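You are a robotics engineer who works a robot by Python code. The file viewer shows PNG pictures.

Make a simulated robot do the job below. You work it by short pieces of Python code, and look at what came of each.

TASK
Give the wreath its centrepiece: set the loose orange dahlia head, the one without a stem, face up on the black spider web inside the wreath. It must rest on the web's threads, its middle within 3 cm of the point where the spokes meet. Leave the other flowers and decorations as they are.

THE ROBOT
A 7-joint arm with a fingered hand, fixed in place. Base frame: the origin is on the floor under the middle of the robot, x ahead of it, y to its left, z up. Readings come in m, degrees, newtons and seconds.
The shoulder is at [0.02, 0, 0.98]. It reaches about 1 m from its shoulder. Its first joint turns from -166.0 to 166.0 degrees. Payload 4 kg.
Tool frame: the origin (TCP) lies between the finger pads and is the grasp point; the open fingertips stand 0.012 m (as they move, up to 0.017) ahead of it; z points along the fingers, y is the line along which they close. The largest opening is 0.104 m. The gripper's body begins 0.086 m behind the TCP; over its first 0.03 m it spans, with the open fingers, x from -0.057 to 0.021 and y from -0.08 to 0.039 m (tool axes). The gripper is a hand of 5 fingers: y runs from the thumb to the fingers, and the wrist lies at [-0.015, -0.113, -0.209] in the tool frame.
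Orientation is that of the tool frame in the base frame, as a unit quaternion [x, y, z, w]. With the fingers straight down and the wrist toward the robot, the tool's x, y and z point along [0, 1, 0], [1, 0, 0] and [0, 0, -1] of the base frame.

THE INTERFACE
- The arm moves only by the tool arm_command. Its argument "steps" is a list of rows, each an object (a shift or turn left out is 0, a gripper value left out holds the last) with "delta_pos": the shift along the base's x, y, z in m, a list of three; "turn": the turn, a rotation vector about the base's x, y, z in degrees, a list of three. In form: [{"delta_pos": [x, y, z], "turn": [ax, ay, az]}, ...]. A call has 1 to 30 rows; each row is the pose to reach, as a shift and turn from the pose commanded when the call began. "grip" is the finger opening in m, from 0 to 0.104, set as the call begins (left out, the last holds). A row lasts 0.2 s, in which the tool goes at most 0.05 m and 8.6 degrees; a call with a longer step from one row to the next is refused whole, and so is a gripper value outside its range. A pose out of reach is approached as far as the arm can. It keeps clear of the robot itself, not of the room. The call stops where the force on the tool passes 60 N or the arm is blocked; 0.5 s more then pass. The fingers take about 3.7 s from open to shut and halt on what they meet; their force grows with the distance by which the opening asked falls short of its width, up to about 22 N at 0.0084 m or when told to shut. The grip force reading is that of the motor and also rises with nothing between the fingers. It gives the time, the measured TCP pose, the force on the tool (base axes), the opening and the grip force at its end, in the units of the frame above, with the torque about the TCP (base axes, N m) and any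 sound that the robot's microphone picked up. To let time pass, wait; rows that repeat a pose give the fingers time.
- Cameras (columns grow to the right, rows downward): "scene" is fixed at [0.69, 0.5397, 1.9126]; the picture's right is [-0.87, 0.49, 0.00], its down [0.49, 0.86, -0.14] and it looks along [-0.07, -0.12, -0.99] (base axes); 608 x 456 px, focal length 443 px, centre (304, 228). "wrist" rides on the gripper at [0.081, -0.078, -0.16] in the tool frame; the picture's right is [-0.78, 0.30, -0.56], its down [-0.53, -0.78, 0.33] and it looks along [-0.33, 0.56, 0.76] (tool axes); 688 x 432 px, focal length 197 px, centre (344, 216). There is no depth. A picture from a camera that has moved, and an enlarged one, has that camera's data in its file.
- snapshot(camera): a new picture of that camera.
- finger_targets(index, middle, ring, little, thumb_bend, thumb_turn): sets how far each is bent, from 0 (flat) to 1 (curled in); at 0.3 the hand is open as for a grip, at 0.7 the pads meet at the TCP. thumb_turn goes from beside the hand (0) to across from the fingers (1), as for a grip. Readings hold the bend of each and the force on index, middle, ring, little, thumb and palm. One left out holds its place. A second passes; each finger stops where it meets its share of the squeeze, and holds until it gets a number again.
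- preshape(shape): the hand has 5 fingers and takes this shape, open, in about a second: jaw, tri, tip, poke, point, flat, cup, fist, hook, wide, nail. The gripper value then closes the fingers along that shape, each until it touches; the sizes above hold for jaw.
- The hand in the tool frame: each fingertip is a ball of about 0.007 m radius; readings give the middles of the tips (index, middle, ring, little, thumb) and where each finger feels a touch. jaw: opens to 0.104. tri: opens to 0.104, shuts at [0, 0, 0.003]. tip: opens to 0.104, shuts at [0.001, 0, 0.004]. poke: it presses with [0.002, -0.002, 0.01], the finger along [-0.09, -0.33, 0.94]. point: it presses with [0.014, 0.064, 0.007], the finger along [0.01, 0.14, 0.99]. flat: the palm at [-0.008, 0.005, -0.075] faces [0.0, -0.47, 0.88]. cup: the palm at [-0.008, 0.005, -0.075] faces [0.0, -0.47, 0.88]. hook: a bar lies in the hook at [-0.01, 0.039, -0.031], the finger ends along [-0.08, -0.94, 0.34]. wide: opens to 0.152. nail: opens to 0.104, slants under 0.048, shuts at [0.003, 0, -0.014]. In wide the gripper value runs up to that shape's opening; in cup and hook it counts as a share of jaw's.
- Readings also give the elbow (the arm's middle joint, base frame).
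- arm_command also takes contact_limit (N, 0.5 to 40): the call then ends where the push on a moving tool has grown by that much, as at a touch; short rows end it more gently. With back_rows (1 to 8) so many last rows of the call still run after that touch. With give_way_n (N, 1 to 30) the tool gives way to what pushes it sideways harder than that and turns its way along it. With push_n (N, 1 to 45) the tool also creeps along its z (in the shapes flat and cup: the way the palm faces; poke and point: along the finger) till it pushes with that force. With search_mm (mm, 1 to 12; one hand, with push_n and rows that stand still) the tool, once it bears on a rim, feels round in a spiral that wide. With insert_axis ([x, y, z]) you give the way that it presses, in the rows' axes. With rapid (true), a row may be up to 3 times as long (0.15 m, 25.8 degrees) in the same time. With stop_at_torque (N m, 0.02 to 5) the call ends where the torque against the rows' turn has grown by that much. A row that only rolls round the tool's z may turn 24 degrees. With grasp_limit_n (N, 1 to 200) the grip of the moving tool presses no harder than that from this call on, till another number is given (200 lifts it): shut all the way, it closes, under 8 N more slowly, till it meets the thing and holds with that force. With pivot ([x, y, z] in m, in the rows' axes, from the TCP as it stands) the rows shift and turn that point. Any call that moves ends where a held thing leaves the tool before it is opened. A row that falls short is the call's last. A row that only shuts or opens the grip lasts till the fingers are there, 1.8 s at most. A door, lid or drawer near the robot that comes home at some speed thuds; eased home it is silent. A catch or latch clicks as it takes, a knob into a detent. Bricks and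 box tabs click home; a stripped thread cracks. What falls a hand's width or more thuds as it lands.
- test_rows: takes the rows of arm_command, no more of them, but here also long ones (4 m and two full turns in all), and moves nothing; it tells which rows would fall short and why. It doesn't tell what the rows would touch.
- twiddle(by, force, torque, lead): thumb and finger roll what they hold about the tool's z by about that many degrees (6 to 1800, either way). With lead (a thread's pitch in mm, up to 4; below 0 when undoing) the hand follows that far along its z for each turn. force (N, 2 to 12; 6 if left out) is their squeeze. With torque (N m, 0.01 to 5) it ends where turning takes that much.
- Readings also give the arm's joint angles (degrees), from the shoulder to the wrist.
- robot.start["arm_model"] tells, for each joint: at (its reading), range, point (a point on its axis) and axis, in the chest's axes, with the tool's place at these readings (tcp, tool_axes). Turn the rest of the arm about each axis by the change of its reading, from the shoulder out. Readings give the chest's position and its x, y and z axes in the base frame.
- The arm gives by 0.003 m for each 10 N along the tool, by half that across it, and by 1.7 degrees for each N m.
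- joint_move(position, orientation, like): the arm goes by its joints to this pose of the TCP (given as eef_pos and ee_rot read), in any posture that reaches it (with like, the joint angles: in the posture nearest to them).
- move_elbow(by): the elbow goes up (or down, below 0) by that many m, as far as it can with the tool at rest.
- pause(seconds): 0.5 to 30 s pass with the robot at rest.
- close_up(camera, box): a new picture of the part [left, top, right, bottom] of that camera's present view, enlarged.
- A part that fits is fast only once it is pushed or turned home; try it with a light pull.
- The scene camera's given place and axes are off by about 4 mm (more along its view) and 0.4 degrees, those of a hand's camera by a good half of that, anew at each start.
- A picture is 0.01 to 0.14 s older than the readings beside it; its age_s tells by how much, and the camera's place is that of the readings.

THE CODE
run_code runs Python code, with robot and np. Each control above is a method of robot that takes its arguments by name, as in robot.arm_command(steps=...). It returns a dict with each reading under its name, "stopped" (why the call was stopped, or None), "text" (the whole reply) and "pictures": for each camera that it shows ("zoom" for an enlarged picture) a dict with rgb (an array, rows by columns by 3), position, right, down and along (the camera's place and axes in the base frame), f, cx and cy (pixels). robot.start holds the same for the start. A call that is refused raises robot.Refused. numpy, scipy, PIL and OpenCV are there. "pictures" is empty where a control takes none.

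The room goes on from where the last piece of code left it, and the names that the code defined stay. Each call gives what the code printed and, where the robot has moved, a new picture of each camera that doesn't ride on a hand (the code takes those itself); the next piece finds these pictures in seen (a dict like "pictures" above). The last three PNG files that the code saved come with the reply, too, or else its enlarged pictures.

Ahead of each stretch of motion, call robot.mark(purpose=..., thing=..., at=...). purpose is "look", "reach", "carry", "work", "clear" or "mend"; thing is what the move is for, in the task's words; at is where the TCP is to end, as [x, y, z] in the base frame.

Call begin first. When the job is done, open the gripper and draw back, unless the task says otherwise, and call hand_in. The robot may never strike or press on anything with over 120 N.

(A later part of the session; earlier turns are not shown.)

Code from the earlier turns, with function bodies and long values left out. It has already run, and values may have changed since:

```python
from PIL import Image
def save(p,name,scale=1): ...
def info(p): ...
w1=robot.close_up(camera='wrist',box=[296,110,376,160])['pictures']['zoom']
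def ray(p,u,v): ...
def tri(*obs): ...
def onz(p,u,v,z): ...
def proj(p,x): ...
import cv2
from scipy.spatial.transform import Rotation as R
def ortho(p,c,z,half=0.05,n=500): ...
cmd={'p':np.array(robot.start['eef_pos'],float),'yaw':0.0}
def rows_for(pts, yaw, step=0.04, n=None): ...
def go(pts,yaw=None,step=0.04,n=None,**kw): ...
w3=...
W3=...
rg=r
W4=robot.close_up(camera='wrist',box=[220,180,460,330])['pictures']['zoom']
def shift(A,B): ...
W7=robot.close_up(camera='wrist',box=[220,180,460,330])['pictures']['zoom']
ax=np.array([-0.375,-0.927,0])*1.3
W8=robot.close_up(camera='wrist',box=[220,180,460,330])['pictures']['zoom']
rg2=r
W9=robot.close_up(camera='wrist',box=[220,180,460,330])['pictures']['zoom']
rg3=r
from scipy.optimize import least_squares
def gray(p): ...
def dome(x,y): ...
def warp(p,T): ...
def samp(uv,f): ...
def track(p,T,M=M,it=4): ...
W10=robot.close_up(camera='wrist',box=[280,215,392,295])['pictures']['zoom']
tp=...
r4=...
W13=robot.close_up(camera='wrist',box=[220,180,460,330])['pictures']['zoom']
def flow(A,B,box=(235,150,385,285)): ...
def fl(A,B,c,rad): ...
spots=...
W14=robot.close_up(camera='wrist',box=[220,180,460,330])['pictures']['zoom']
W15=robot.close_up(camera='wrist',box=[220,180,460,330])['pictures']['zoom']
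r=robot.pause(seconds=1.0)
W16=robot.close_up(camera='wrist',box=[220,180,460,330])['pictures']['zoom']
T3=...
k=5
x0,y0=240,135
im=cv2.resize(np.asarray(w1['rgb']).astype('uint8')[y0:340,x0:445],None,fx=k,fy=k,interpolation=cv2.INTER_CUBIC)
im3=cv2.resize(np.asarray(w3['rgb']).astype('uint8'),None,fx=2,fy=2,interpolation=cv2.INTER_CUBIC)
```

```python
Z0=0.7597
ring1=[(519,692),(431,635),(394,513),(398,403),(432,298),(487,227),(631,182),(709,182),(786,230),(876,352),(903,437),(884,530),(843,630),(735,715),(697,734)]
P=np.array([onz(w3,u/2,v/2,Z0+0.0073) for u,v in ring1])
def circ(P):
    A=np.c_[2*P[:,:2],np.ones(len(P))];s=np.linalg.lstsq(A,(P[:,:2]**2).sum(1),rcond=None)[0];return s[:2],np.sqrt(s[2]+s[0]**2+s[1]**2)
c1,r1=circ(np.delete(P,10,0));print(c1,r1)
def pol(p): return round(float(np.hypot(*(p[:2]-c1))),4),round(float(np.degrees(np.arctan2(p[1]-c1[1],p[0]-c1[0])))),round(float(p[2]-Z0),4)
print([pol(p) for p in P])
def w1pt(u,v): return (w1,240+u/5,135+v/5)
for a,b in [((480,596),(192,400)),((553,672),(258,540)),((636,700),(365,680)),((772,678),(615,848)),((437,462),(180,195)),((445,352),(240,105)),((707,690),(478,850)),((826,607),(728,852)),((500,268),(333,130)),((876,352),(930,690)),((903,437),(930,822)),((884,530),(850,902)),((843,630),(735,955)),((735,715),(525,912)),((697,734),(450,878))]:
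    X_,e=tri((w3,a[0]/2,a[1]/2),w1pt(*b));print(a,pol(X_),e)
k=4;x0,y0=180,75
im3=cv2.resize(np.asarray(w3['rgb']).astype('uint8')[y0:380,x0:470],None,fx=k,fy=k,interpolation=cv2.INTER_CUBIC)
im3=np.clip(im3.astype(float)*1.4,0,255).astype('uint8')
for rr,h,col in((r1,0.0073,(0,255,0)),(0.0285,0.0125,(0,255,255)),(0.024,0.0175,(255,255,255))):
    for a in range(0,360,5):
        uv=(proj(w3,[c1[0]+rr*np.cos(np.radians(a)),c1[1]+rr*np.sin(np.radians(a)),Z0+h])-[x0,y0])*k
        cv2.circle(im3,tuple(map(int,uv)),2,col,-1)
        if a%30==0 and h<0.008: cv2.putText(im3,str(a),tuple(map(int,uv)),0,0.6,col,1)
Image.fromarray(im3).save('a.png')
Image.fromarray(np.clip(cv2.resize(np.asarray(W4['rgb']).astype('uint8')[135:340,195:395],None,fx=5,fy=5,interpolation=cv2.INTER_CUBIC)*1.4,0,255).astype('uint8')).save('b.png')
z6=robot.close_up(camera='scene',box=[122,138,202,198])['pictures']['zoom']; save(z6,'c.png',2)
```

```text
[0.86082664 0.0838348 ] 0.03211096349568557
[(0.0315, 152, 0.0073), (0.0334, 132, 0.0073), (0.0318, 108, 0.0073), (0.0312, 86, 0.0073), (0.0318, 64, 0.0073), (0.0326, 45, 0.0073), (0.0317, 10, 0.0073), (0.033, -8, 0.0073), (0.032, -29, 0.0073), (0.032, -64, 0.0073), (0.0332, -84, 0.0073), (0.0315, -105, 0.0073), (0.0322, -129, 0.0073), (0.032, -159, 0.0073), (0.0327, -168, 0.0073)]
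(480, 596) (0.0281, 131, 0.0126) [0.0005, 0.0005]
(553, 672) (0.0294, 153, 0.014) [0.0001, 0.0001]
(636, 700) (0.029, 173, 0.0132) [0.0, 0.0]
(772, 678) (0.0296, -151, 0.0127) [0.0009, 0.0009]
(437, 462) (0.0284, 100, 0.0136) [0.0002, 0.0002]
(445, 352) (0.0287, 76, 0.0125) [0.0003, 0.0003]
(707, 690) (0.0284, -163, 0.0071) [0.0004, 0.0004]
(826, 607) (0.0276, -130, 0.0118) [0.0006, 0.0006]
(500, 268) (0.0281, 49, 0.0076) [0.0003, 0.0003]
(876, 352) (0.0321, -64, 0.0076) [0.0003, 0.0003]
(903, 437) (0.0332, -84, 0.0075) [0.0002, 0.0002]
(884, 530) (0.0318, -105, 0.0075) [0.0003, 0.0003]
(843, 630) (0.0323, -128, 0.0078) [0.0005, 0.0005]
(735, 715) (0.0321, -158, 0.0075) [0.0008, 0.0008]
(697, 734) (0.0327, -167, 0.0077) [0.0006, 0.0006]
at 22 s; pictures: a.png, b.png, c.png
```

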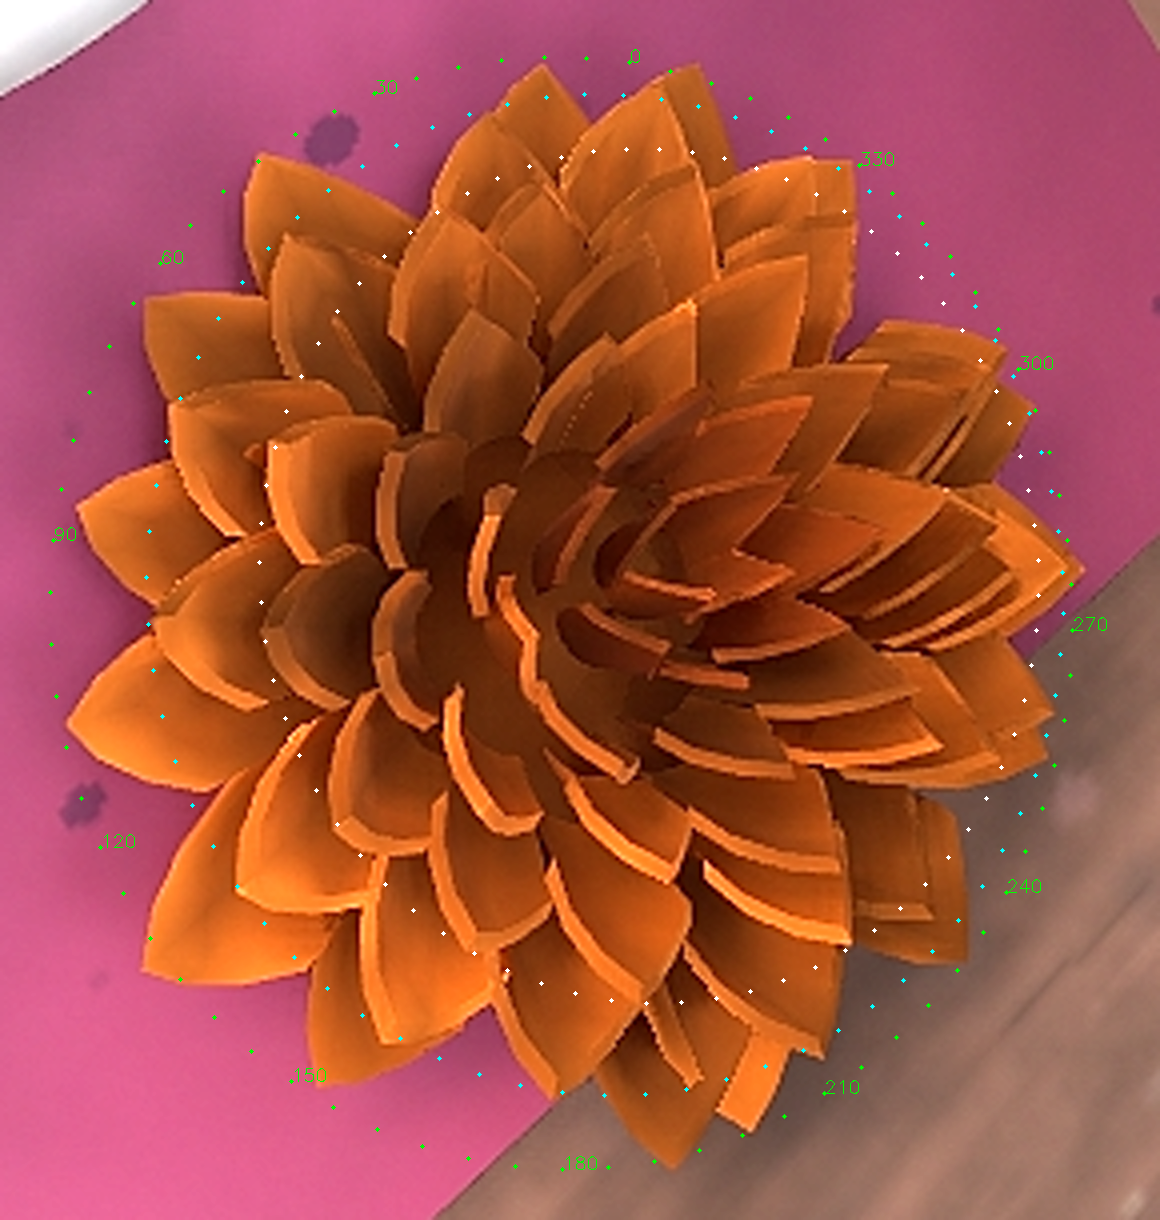

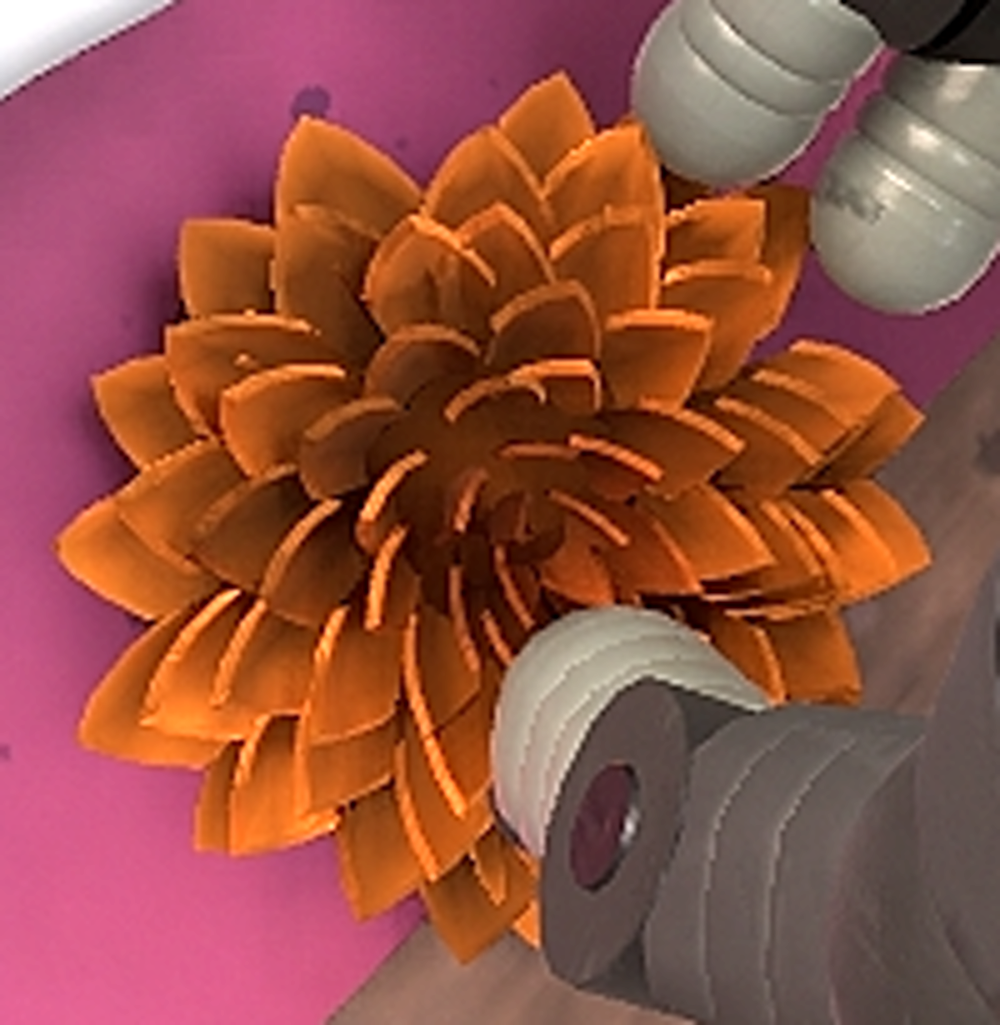

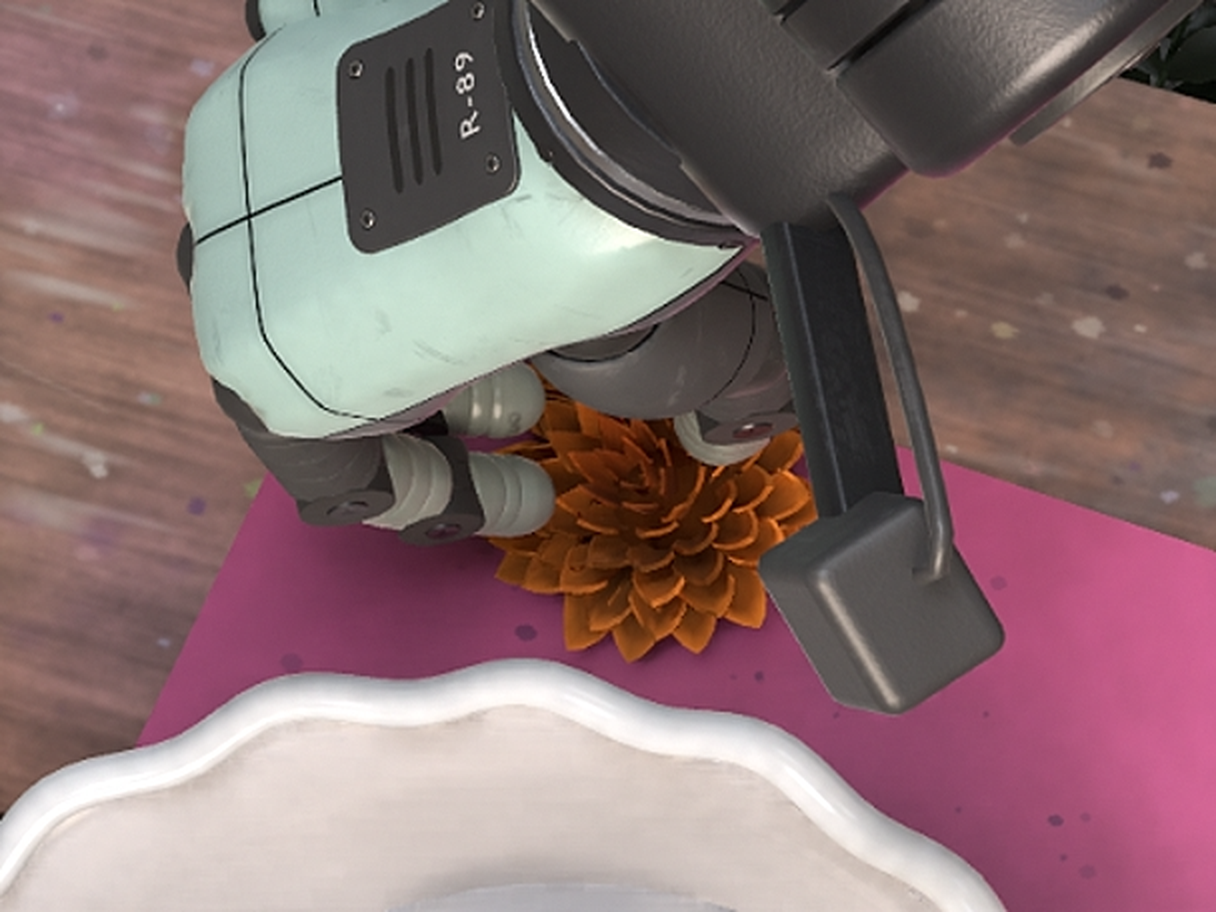

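```python
robot.mark(purpose='mend',thing='loose orange dahlia head',at=[0.857,0.089,0.773])
r=robot.arm_command(steps=[{}],grip=0.074);print(r['text'])
H1=robot.close_up(camera='wrist',box=[270,205,398,315])['pictures']['zoom'];save(H1,'a.png',2);print(info(H1))
```

```text
t: 23.4
eef_pos: [0.859, 0.0872, 0.7905]
ee_rot: [0.828, 0.56, 0.004, 0.011]
force: [-1.1, -0.7, 1.0]
mean force: [-0.11, -0.19, 1.1]
ft_torque: [0.0, -0.01, -0.01]
opening: 0.075
grasp_force: 0.0
shape: tri
bend: [0.42, 0.41, 0.95, 0.96, 0.41, 0.99]
finger forces: [0.0, 0.0, 0.0, 0.0, 0.0, 0.0]
fingertips: [[0.0086, 0.0439, 0.0046], [-0.0092, 0.0433, 0.0041], [-0.0239, -0.0069, -0.0548], [-0.0357, -0.0088, -0.0614], [0.0007, -0.0459, 0.0029]]
joint angles: [-12.0, 73.4, -10.6, 30.8, -14.5, 44.4, 41.3]
elbow: [0.3732, 0.0763, 1.0901]
joints allow a turn about the tool's z of: [20.0, -60.0]
chest position: [-0.0009, 0.0005, 0.9812]
chest axes: [[1.0, 0.0, 0.0], [0.0, 1.0, 0.0], [0.0, 0.0, 1.0]]
{'position': array([0.8123, 0.1917, 0.9494]), 'right': array([-0.0241, -0.8251,  0.5645]), 'down': array([-0.9137, -0.2108, -0.3472]), 'along': array([ 0.4055, -0.5242, -0.7489]), 'f': 773.1, 'cx': 383.3, 'cy': 43.2, 'age_s': 0.104}
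at 23 s; pictures: scene, a.png
```

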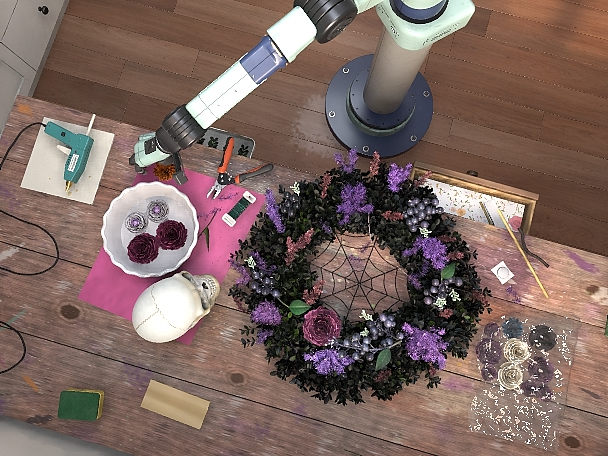

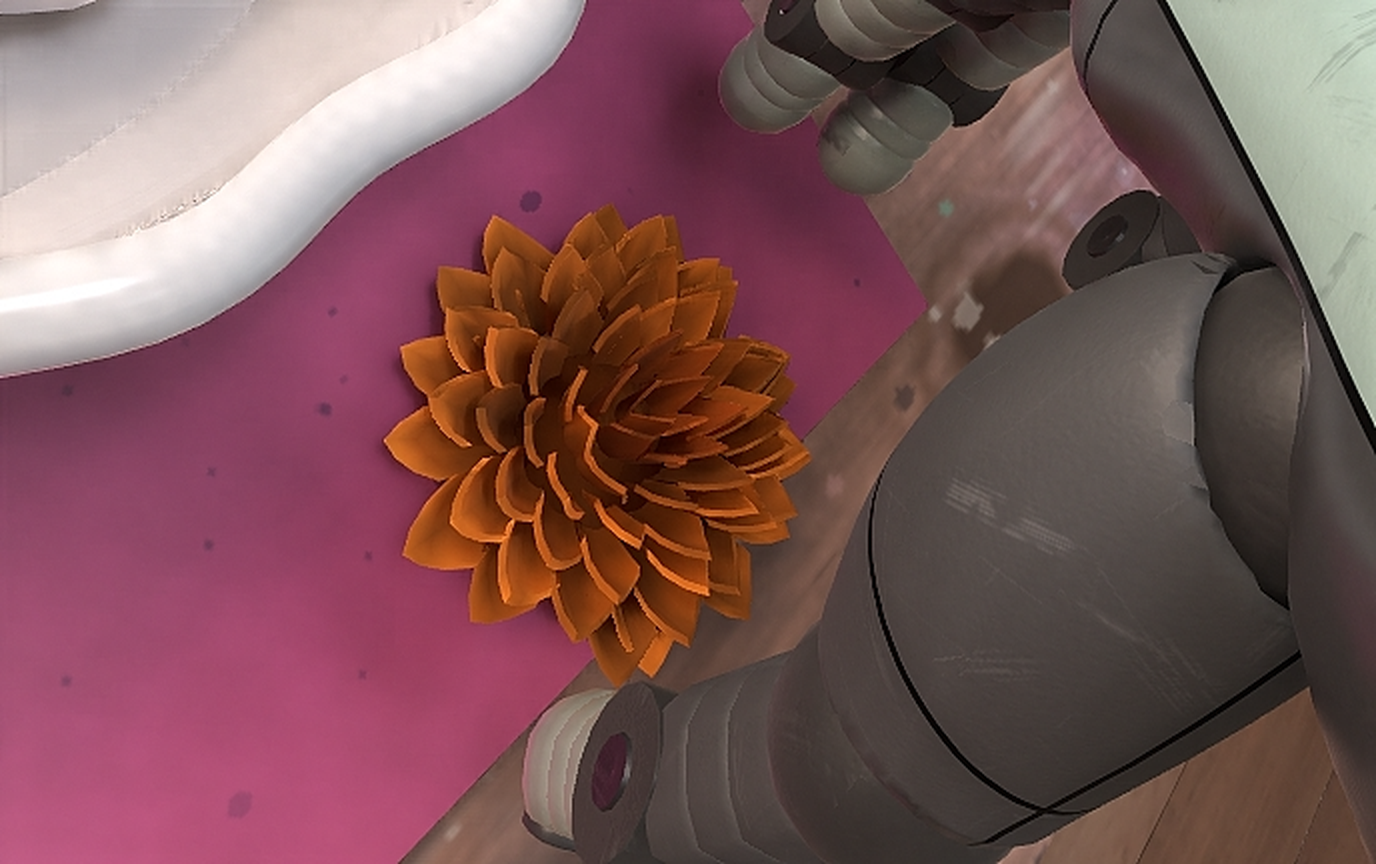

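```python
M1=P-np.r_[c1,Z0]   # ring-1 tips in flower frame
def pnp(p,idx,uv,rr,x0=None,flat=False,sc=2):
    uv=np.array(uv,float)/sc;Mx=M1[idx]
    def un(x): return (R.from_rotvec([0,0,x[2]] if flat else x[:3]),x[3:])
    s=least_squares(lambda x:(proj(p,un(x)[0].apply(Mx)+un(x)[1])-uv).ravel(),x0 if x0 is not None else [0,0,-0.1,0.856,0.088,0.76],x_scale=[1,1,1,.03,.03,.03])
    Rf,t=un(s.x);Rt=R.from_quat(rr['ee_rot'])
    print('rot',np.degrees(Rf.as_rotvec()).round(1),'pos',t.round(4),'rim ctr in tool',Rt.inv().apply(t+Rf.apply([0,0,.0073])-rr['eef_pos']).round(4),'rms',np.sqrt((s.fun**2).mean()).round(2))
    return Rf,t
Rf,tf=pnp(H1,[0,1,2,3,4,5,6,8,9,10,11,12,13],[(471,622),(402,553),(383,442),(401,346),(439,266),(493,215),(612,204),(731,266),(796,384),(811,457),(789,540),(749,619),(651,677)],r,flat=True)
# earlier pictures at table contact, for comparison
r7={'eef_pos':[0.8578,0.0863,0.7732],'ee_rot':[0.829,0.56,0.001,0.001]}
pnp(W7,[0,1,2,3,4,5,6,10],[(560,575),(505,523),(486,437),(497,365),(521,302),(559,261),(649,250),(808,438)],r7,flat=True)
pnp(W8,[5,4,3,2,1,0,6,10],tp['W8']+[(803,460)],rg2,flat=True)
pnp(W9,[5,4,3,2,1,0,6,10],tp['W9']+[(784,466)],rg3)
print(cmd)
```

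```text
rot [ 0.   0.  -9.3] pos [0.8552 0.0906 0.7593] rim ctr in tool [ 0.0019 -0.0053  0.0237] rms 0.69
rot [ 0.   0.  -6.7] pos [0.8607 0.0885 0.759 ] rim ctr in tool [0.0031 0.0018 0.0069] rms 0.72
rot [ 0.   0.  -5.9] pos [0.8524 0.0891 0.7604] rim ctr in tool [ 0.0001 -0.0055  0.0056] rms 0.67
rot [-4.3 -4.8 -7.7] pos [0.8555 0.0897 0.7612] rim ctr in tool [ 0.0014 -0.005   0.0127] rms 0.61
{'p': array([0.859 , 0.0872, 0.7928]), 'yaw': -22}
at 23 s; pictures: none, as the robot has not moved
```

```python
tgt=np.array([0.8568,0.0897])
rv=np.degrees((R.from_euler('z',5.7,degrees=True)*R.from_rotvec(np.radians(ax)).inv()).as_rotvec())
zs=[0.7895,0.785,0.7805,0.777,0.7752]+list(np.arange(0.7742,0.768,-0.0008))
steps=[]
for i,z in enumerate(zs):
    a=min(1,(i+1)/3);d=a*(tgt-cmd['p'][:2]);steps.append({'delta_pos':[float(d[0]),float(d[1]),float(z-cmd['p'][2])],'turn':[float(q) for q in a*rv]})
r=robot.arm_command(steps=steps,contact_limit=2.0);print(r['text']);ra=r
cmd={'p':np.array([tgt[0],tgt[1],r['eef_pos'][2]]),'yaw':-16.3}
BOX=[270,205,398,315]
H2=robot.close_up(camera='wrist',box=BOX)['pictures']['zoom'];save(H2,'a.png',2)
```

```text
t: 26.1
eef_pos: [0.8573, 0.0887, 0.7734]
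ee_rot: [0.8, 0.599, 0.002, 0.003]
force: [-0.2, 0.4, 0.4]
ft_torque: [-0.04, -0.03, 0.01]
opening: 0.0744
grasp_force: 0.1
shape: tri
bend: [0.42, 0.41, 0.95, 0.96, 0.41, 0.99]
finger forces: [0.0, 0.6, 0.0, 0.0, 0.0, 0.1]
fingertips: [[0.0086, 0.0439, 0.0046], [-0.0092, 0.0433, 0.0041], [-0.0239, -0.0069, -0.0548], [-0.0357, -0.0088, -0.0614], [0.0003, -0.0447, 0.004]]
touch: [-, [-0.0133, 0.0454, 0.0116], -, -, -]
joint angles: [-10.4, 74.2, -7.3, 31.6, -13.5, 41.3, 34.3]
elbow: [0.3774, 0.0654, 1.086]
joints allow a turn about the tool's z of: [20.0, -50.0]
chest position: [-0.0009, 0.0005, 0.9812]
chest axes: [[1.0, 0.0, 0.0], [0.0, 1.0, 0.0], [0.0, 0.0, 1.0]]
stopped in row 11: the force on the tool changed by as much as was asked; the commanded pose now lies on the row's line, as far along as the tool got
at 26 s; pictures: scene, a.png
```

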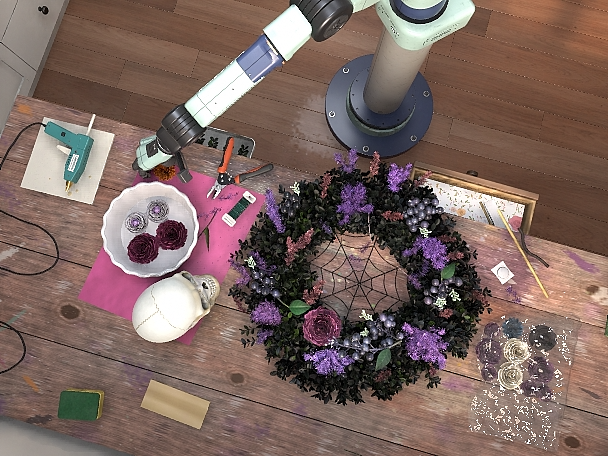

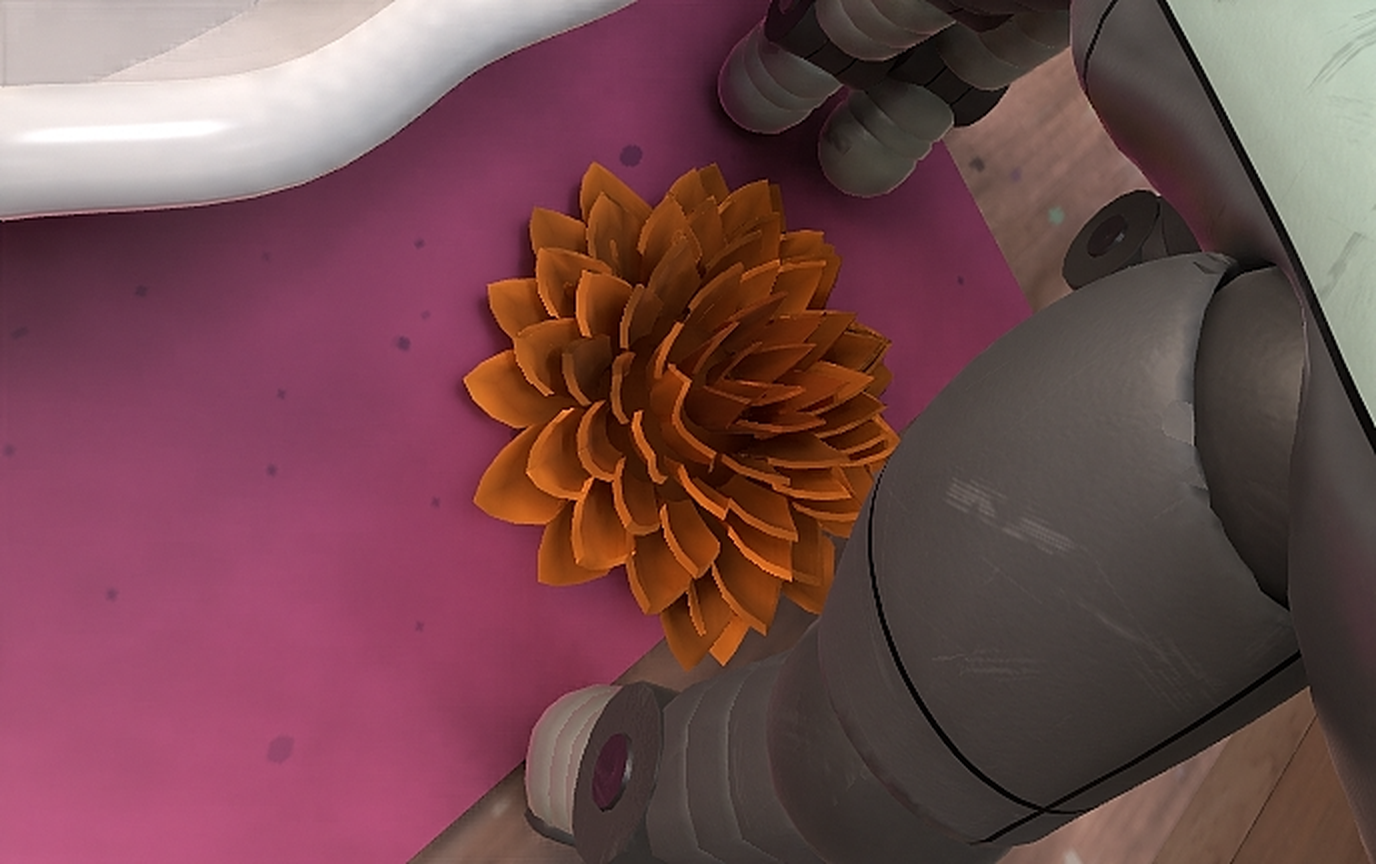

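```python
r=robot.arm_command(steps=[{}],grip=0.0,grasp_limit_n=1.5);print(r['text']);rb=r
H3=robot.close_up(camera='wrist',box=BOX)['pictures']['zoom'];save(H3,'a.png',2)
```

```text
t: 28.0
eef_pos: [0.8573, 0.0888, 0.7736]
ee_rot: [0.8, 0.599, 0.002, 0.001]
force: [0.0, 0.5, 0.5]
mean force: [-0.11, -0.07, 0.52]
ft_torque: [0.0, 0.0, -0.02]
opening: 0.053
grasp_force: 1.1
shape: tri
bend: [0.5, 0.51, 0.96, 0.98, 0.48, 1.0]
finger forces: [1.0, 0.7, 0.1, 0.1, 1.3, 0.0]
fingertips: [[0.0089, 0.0318, 0.0041], [-0.0089, 0.031, 0.0036], [-0.0238, -0.0063, -0.057], [-0.0356, -0.0075, -0.0645], [0.0004, -0.0372, 0.0035]]
touch: [[0.0089, 0.0278, 0.0078], [-0.0084, 0.0275, 0.0082], -, -, [0.0, -0.0311, 0.0063]]
joint angles: [-10.4, 74.1, -7.3, 31.6, -13.5, 41.4, 34.3]
elbow: [0.3774, 0.0654, 1.086]
joints allow a turn about the tool's z of: [20.0, -50.0]
chest position: [-0.0009, 0.0005, 0.9812]
chest axes: [[1.0, 0.0, 0.0], [0.0, 1.0, 0.0], [0.0, 0.0, 1.0]]
at 28 s; pictures: scene, a.png
```

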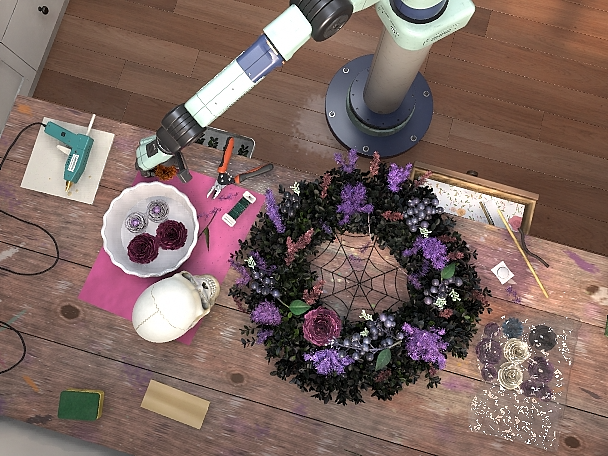

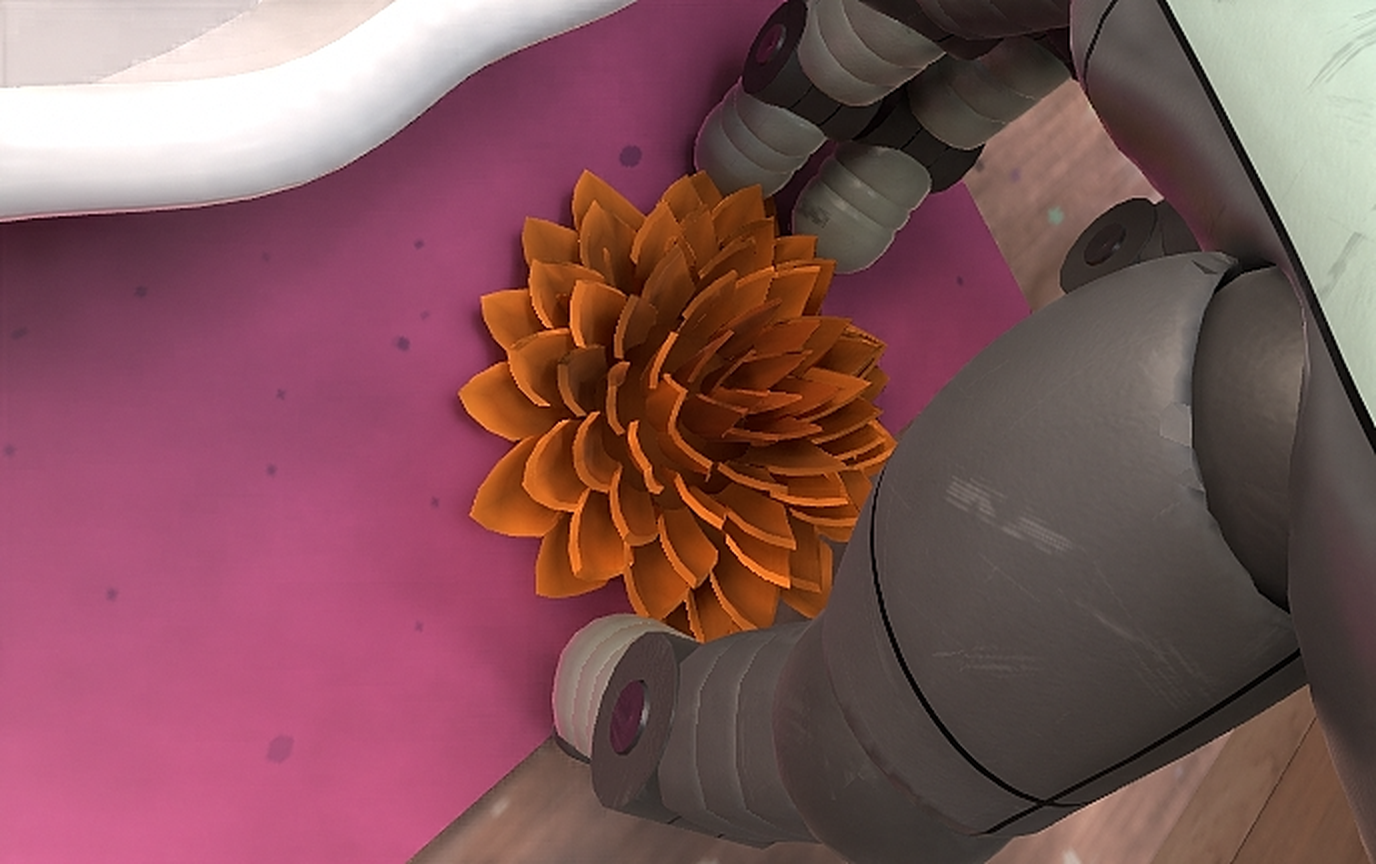

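```python
robot.mark(purpose='carry',thing='loose orange dahlia head',at=[0.561,0.598,0.81])
r=robot.arm_command(steps=[{'delta_pos':[0,0,z]} for z in (0.001,0.0025,0.005,0.008,0.010)]);print(r['text']);rc=r
cmd['p'][2]+=0.010
H4=robot.close_up(camera='wrist',box=BOX)['pictures']['zoom'];save(H4,'a.png',2)
sp=[('index',(382,66),16),('fl near index',(360,120),16),('middle',(430,98),16),('fl near middle',(392,150),16),('fl left',(265,195),16),('fl right',(410,215),16),('fl near thumb',(325,280),16),('thumb',(312,350),20)]
def fl(A,B,c,rad):
    a,b=gray(A),gray(B)
    f=np.array([[c]],'float32');g,st,e=cv2.calcOpticalFlowPyrLK(a,b,f,None,winSize=(2*rad+1,2*rad+1),maxLevel=2,criteria=(3,100,1e-4))
    return (g-f)[0,0].round(2)
for nm,c_,rad in sp: print(nm,fl(H3,H4,c_,rad))
```

```text
t: 29.6
eef_pos: [0.8566, 0.0894, 0.7831]
ee_rot: [0.8, 0.599, 0.002, 0.001]
force: [0.5, -0.5, 0.6]
ft_torque: [0.01, -0.01, 0.0]
opening: 0.0412
grasp_force: 1.0
shape: tri
bend: [0.54, 0.55, 0.96, 0.97, 0.52, 1.0]
finger forces: [1.7, 0.9, 0.0, 0.1, 2.1, 0.0]
fingertips: [[0.0088, 0.0262, 0.004], [-0.0097, 0.0263, 0.0037], [-0.0249, -0.0071, -0.0559], [-0.036, -0.0078, -0.0624], [-0.0002, -0.0319, 0.0036]]
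touch: [[0.0083, 0.0225, 0.0066], [-0.0056, 0.0218, 0.0088], -, -, [-0.0009, -0.0261, 0.0059]]
joint angles: [-10.3, 73.3, -7.1, 31.7, -13.4, 42.1, 33.9]
elbow: [0.3794, 0.0653, 1.0905]
joints allow a turn about the tool's z of: [20.0, -50.0]
chest position: [-0.0009, 0.0005, 0.9812]
chest axes: [[1.0, 0.0, 0.0], [0.0, 1.0, 0.0], [0.0, 0.0, 1.0]]
stopped in row 5: the held thing left the tool; the commanded pose is now the measured one
index [-5.48 11.84]
fl near index [ 3.85 24.08]
middle [-4.8  12.53]
fl near middle [ 8.95 -4.55]
fl left [  7.83 -15.62]
fl right [-22.66   1.9 ]
fl near thumb [ -2.71 -10.55]
thumb [  5.32 -18.75]
at 30 s; pictures: scene, a.png
```

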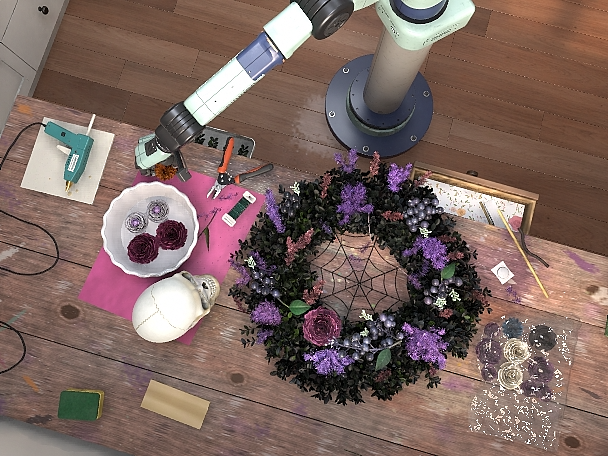

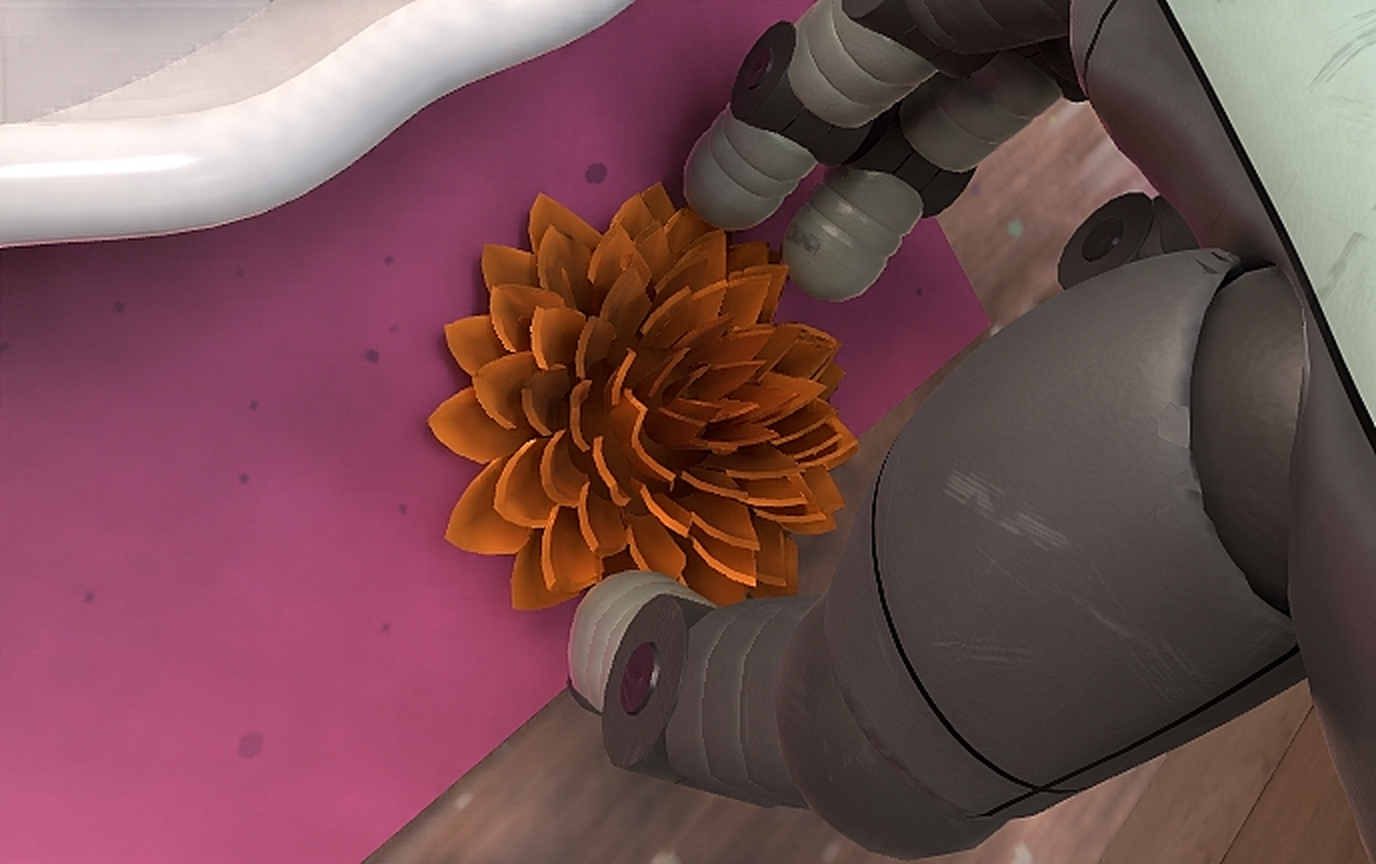

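```python
cmd['p']=np.array(rc['eef_pos'])
def rep(nm,p,idx,uv,rr,x0=None,sc=2):
    print(nm,end=' ');Rf,t=pnp(p,idx,uv,rr,x0=x0,sc=sc);Rt=R.from_quat(rr['ee_rot'])
    for i in (0,1,4):
        q=Rf.inv().apply(Rt.apply(rr['fingertips'][i])+rr['eef_pos']-t);s='   %d ball r %.4f h %.4f az %.0f'%(i,np.hypot(*q[:2]),q[2],np.degrees(np.arctan2(q[1],q[0])))
        if 'touch' in rr:
            q=Rf.inv().apply(Rt.apply(rr['touch'][i])+rr['eef_pos']-t);s+=' | touch r %.4f h %.4f  F %.1f'%(np.hypot(*q[:2]),q[2],rr['finger forces'][i])
        print(s)
    return Rf,t
r4['touch']=[[0.0077,0.0169,0.0085],[-0.0054,0.0178,0.0095],0,0,[-0.0003,-0.0217,0.0082]];r4['finger forces']=[1,1.3,0,0,1.3]
rep('W3',W3,[5,4,3,2,1,0,6,10,12],tp['W3']+[(795,451),(754,576)],rg)
w4t=[(197,846),(78,742),(54,549),(91,381),(184,223),(303,116),(561,71),(923,419),(932,564),(862,697),(465,963)]
rep('W4',W4,[0,1,2,3,4,5,6,9,10,11,14],[(195+(u+.5)/5-.25,135+(v+.5)/5-.25) for u,v in w4t],r4,x0=[-.13,-.33,-.15,.855,.09,.77],sc=1)
rep('W8',W8,[5,4,3,2,1,0,6,10],tp['W8']+[(803,460)],rg2)
rep('W10',W10,[0,1,2,3,4,5,6,9,10],[(409,751),(308,659),(280,496),(304,360),(359,240),(440,161),(617,134),(895,392),(918,496)],rg3)
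rep('H2',H2,[0,1,2,3,4,5,6,13,14],[(539,583),(472,503),(464,381),(486,285),(533,207),(594,162),(715,163),(723,665),(689,672)],ra|{'touch':[[0,0,0]]*5})
rep('H3',H3,[0,1,2,3,4,5,6],[(536,596),(470,515),(458,394),(480,297),(526,217),(586,169),(704,170)],rb)
rep('H4',H4,[0,1,2,3,4,5,6,9,10,11],[(513,609),(444,537),(428,424),(444,326),(484,245),(540,192),(661,182),(846,372),(858,448),(836,531)],rc)
save(robot.close_up(camera='wrist',box=[320,205,380,250])['pictures']['zoom'],'a.png',2)
save(robot.close_up(camera='scene',box=[142,152,186,185])['pictures']['zoom'],'b.png',2)
```

```text
W3 rot [ 0.8 -1.1 -3.3] pos [0.8593 0.0865 0.7583] rim ctr in tool [-0.0002 -0.0021  0.0114] rms 0.66
   0 ball r 0.0325 h 0.0139 az -4 | touch r 0.0280 h 0.0113  F 2.6
   1 ball r 0.0308 h 0.0140 az -34 | touch r 0.0268 h 0.0107  F 3.3
   4 ball r 0.0312 h 0.0167 az 160 | touch r 0.0272 h 0.0133  F 4.7
W4 rot [-12.4 -25.1  -7.2] pos [0.8573 0.0891 0.7689] rim ctr in tool [ 0.0031 -0.0083  0.0239] rms 0.5
   0 ball r 0.0361 h 0.0123 az -8 | touch r 0.0298 h 0.0095  F 1.0
   1 ball r 0.0363 h 0.0121 az -34 | touch r 0.0310 h 0.0074  F 1.3
   4 ball r 0.0062 h 0.0335 az -138 | touch r 0.0066 h 0.0272  F 1.3
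W8 rot [-0.1 -0.9 -5.7] pos [0.8527 0.0888 0.7599] rim ctr in tool [-0.0001 -0.0053  0.0061] rms 0.62
   0 ball r 0.0357 h 0.0102 az -2 | touch r 0.0312 h 0.0065  F 1.6
   1 ball r 0.0344 h 0.0104 az -31 | touch r 0.0293 h 0.0066  F 2.0
   4 ball r 0.0325 h 0.0105 az 164 | touch r 0.0293 h 0.0063  F 4.9
W10 rot [-5.2 -5.1 -7.9] pos [0.8554 0.0895 0.7616] rim ctr in tool [ 0.0013 -0.0051  0.0123] rms 0.85
   0 ball r 0.0329 h 0.0133 az -2 | touch r 0.0297 h 0.0112  F 1.8
   1 ball r 0.0336 h 0.0132 az -33 | touch r 0.0292 h 0.0079  F 2.0
   4 ball r 0.0287 h 0.0191 az 171 | touch r 0.0225 h 0.0154  F 3.3
H2 rot [-0.4 -0.  -9.2] pos [0.8546 0.0901 0.7608] rim ctr in tool [ 0.0006 -0.003   0.0052] rms 0.56
   0 ball r 0.0476 h 0.0082 az 3 | touch r 0.0030 h 0.0126  F 0.0
   1 ball r 0.0473 h 0.0086 az -19 | touch r 0.0030 h 0.0126  F 0.6
   4 ball r 0.0417 h 0.0083 az 173 | touch r 0.0030 h 0.0126  F 0.0
H3 rot [ 2.   0.2 -8.4] pos [0.8534 0.0911 0.7605] rim ctr in tool [ 0.0009 -0.0044  0.0058] rms 0.68
   0 ball r 0.0370 h 0.0093 az 5 | touch r 0.0332 h 0.0056  F 1.0
   1 ball r 0.0366 h 0.0104 az -23 | touch r 0.0332 h 0.0057  F 0.7
   4 ball r 0.0329 h 0.0091 az 173 | touch r 0.0267 h 0.0065  F 1.3
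H4 rot [ 0.1 -1.2 -4.3] pos [0.8547 0.09   0.7592] rim ctr in tool [-0.     -0.0022  0.0165] rms 0.65
   0 ball r 0.0299 h 0.0193 az 5 | touch r 0.0262 h 0.0168  F 1.7
   1 ball r 0.0303 h 0.0197 az -31 | touch r 0.0247 h 0.0147  F 0.9
   4 ball r 0.0295 h 0.0207 az 168 | touch r 0.0238 h 0.0183  F 2.1
at 30 s; pictures: a.png, b.png
```

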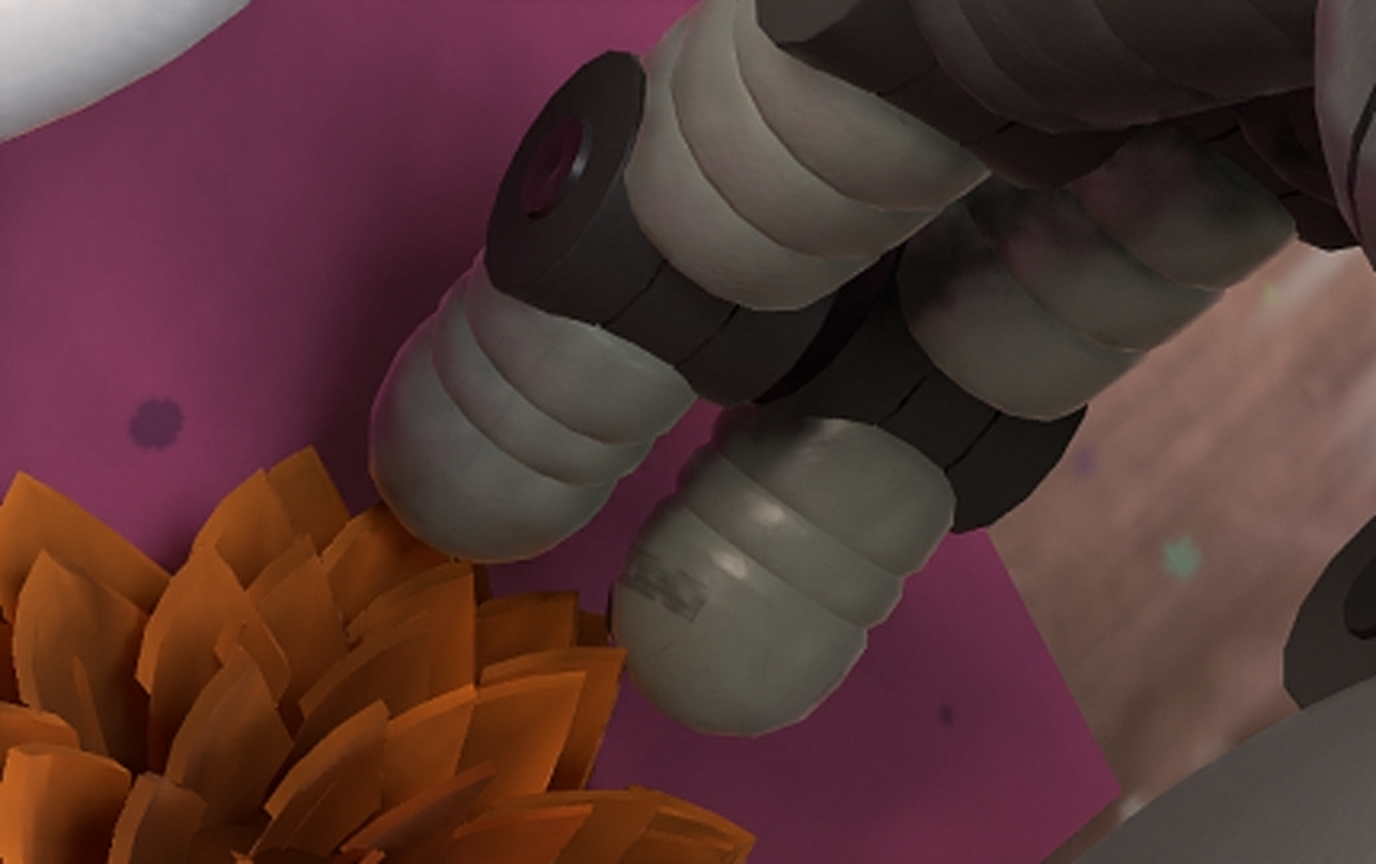

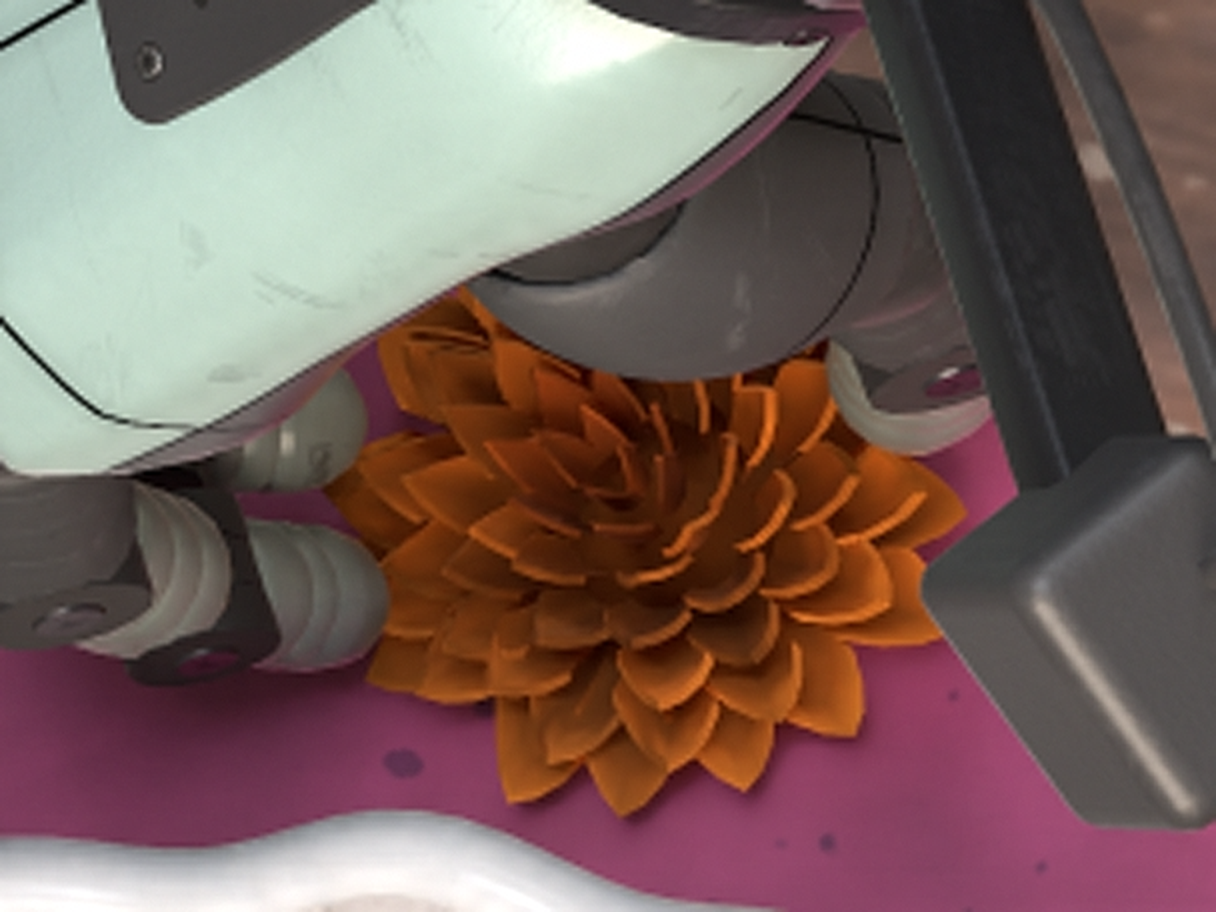

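```python
robot.mark(purpose='mend',thing='loose orange dahlia head',at=[0.857,0.0895,0.7735])
r=robot.arm_command(steps=[{}],grip=0.073,grasp_limit_n=4);print(r['opening'],r['finger forces'],r['eef_pos'])
zs=[0.780,0.777,0.7752]+list(np.arange(0.7742,0.768,-0.0008))
r=robot.arm_command(steps=[{'delta_pos':[0,0,float(z-cmd['p'][2])]} for z in zs],contact_limit=2.0);print(r['text'])
cmd['p'][2]=r['eef_pos'][2]
H5=robot.close_up(camera='wrist',box=BOX)['pictures']['zoom'];save(H5,'a.png',2)
if r['eef_pos'][2]<0.7755 and max(r['finger forces'])<1.5:
    r=robot.arm_command(steps=[{}],grip=0.0,grasp_limit_n=4);print(r['text']);rd=r
    H6=robot.close_up(camera='wrist',box=BOX)['pictures']['zoom'];save(H6,'b.png',2)
```

```text
0.074 [0.0, 0.0, 0.0, 0.0, 0.0, 0.1] [0.8565, 0.0894, 0.7828]
t: 33.2
eef_pos: [0.858, 0.0887, 0.7725]
ee_rot: [0.8, 0.599, 0.002, 0.003]
force: [0.1, 0.5, 0.3]
ft_torque: [0.0, 0.02, -0.01]
opening: 0.0743
grasp_force: 0.1
shape: tri
bend: [0.42, 0.42, 0.95, 0.96, 0.41, 0.99]
finger forces: [0.1, 0.8, 0.1, 0.0, 0.0, 0.0]
fingertips: [[0.0091, 0.0438, 0.0036], [-0.0094, 0.043, 0.0043], [-0.025, -0.0069, -0.0551], [-0.0362, -0.0084, -0.0616], [0.0, -0.0446, 0.0031]]
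touch: [-, [-0.0122, 0.0441, 0.0127], -, -, -]
joint angles: [-10.4, 74.2, -7.4, 31.6, -13.5, 41.3, 34.3]
elbow: [0.3795, 0.0658, 1.0815]
joints allow a turn about the tool's z of: [20.0, -50.0]
chest position: [-0.0009, 0.0005, 0.9812]
chest axes: [[1.0, 0.0, 0.0], [0.0, 1.0, 0.0], [0.0, 0.0, 1.0]]
stopped in row 10: the force on the tool changed by as much as was asked; the commanded pose now lies on the row's line, as far along as the tool got
t: 35.5
eef_pos: [0.858, 0.0887, 0.7743]
ee_rot: [0.8, 0.599, 0.002, 0.001]
force: [0.0, 0.1, 2.1]
mean force: [0.5, -0.23, 2.0]
ft_torque: [-0.02, -0.03, -0.01]
opening: 0.0504
grasp_force: 4.2
shape: tri
bend: [0.52, 0.54, 0.99, 1.0, 0.47, 1.0]
finger forces: [2.4, 1.9, 0.0, 0.0, 3.7, 0.0]
fingertips: [[0.0093, 0.0293, 0.0041], [-0.0092, 0.0271, 0.004], [-0.0252, -0.0072, -0.0607], [-0.036, -0.0072, -0.0668], [-0.0008, -0.0381, 0.0038]]
touch: [[0.0094, 0.0262, 0.0085], [-0.0068, 0.0238, 0.0059], -, -, [-0.0006, -0.0334, 0.0066]]
joint angles: [-10.3, 74.1, -7.3, 31.6, -13.4, 41.4, 34.2]
elbow: [0.3795, 0.0658, 1.0815]
joints allow a turn about the tool's z of: [20.0, -50.0]
chest position: [-0.001, 0.0005, 0.9812]
chest axes: [[1.0, 0.0, 0.0001], [0.0, 1.0, 0.0], [-0.0001, 0.0, 1.0]]
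at 36 s; pictures: scene, a.png, b.png
```

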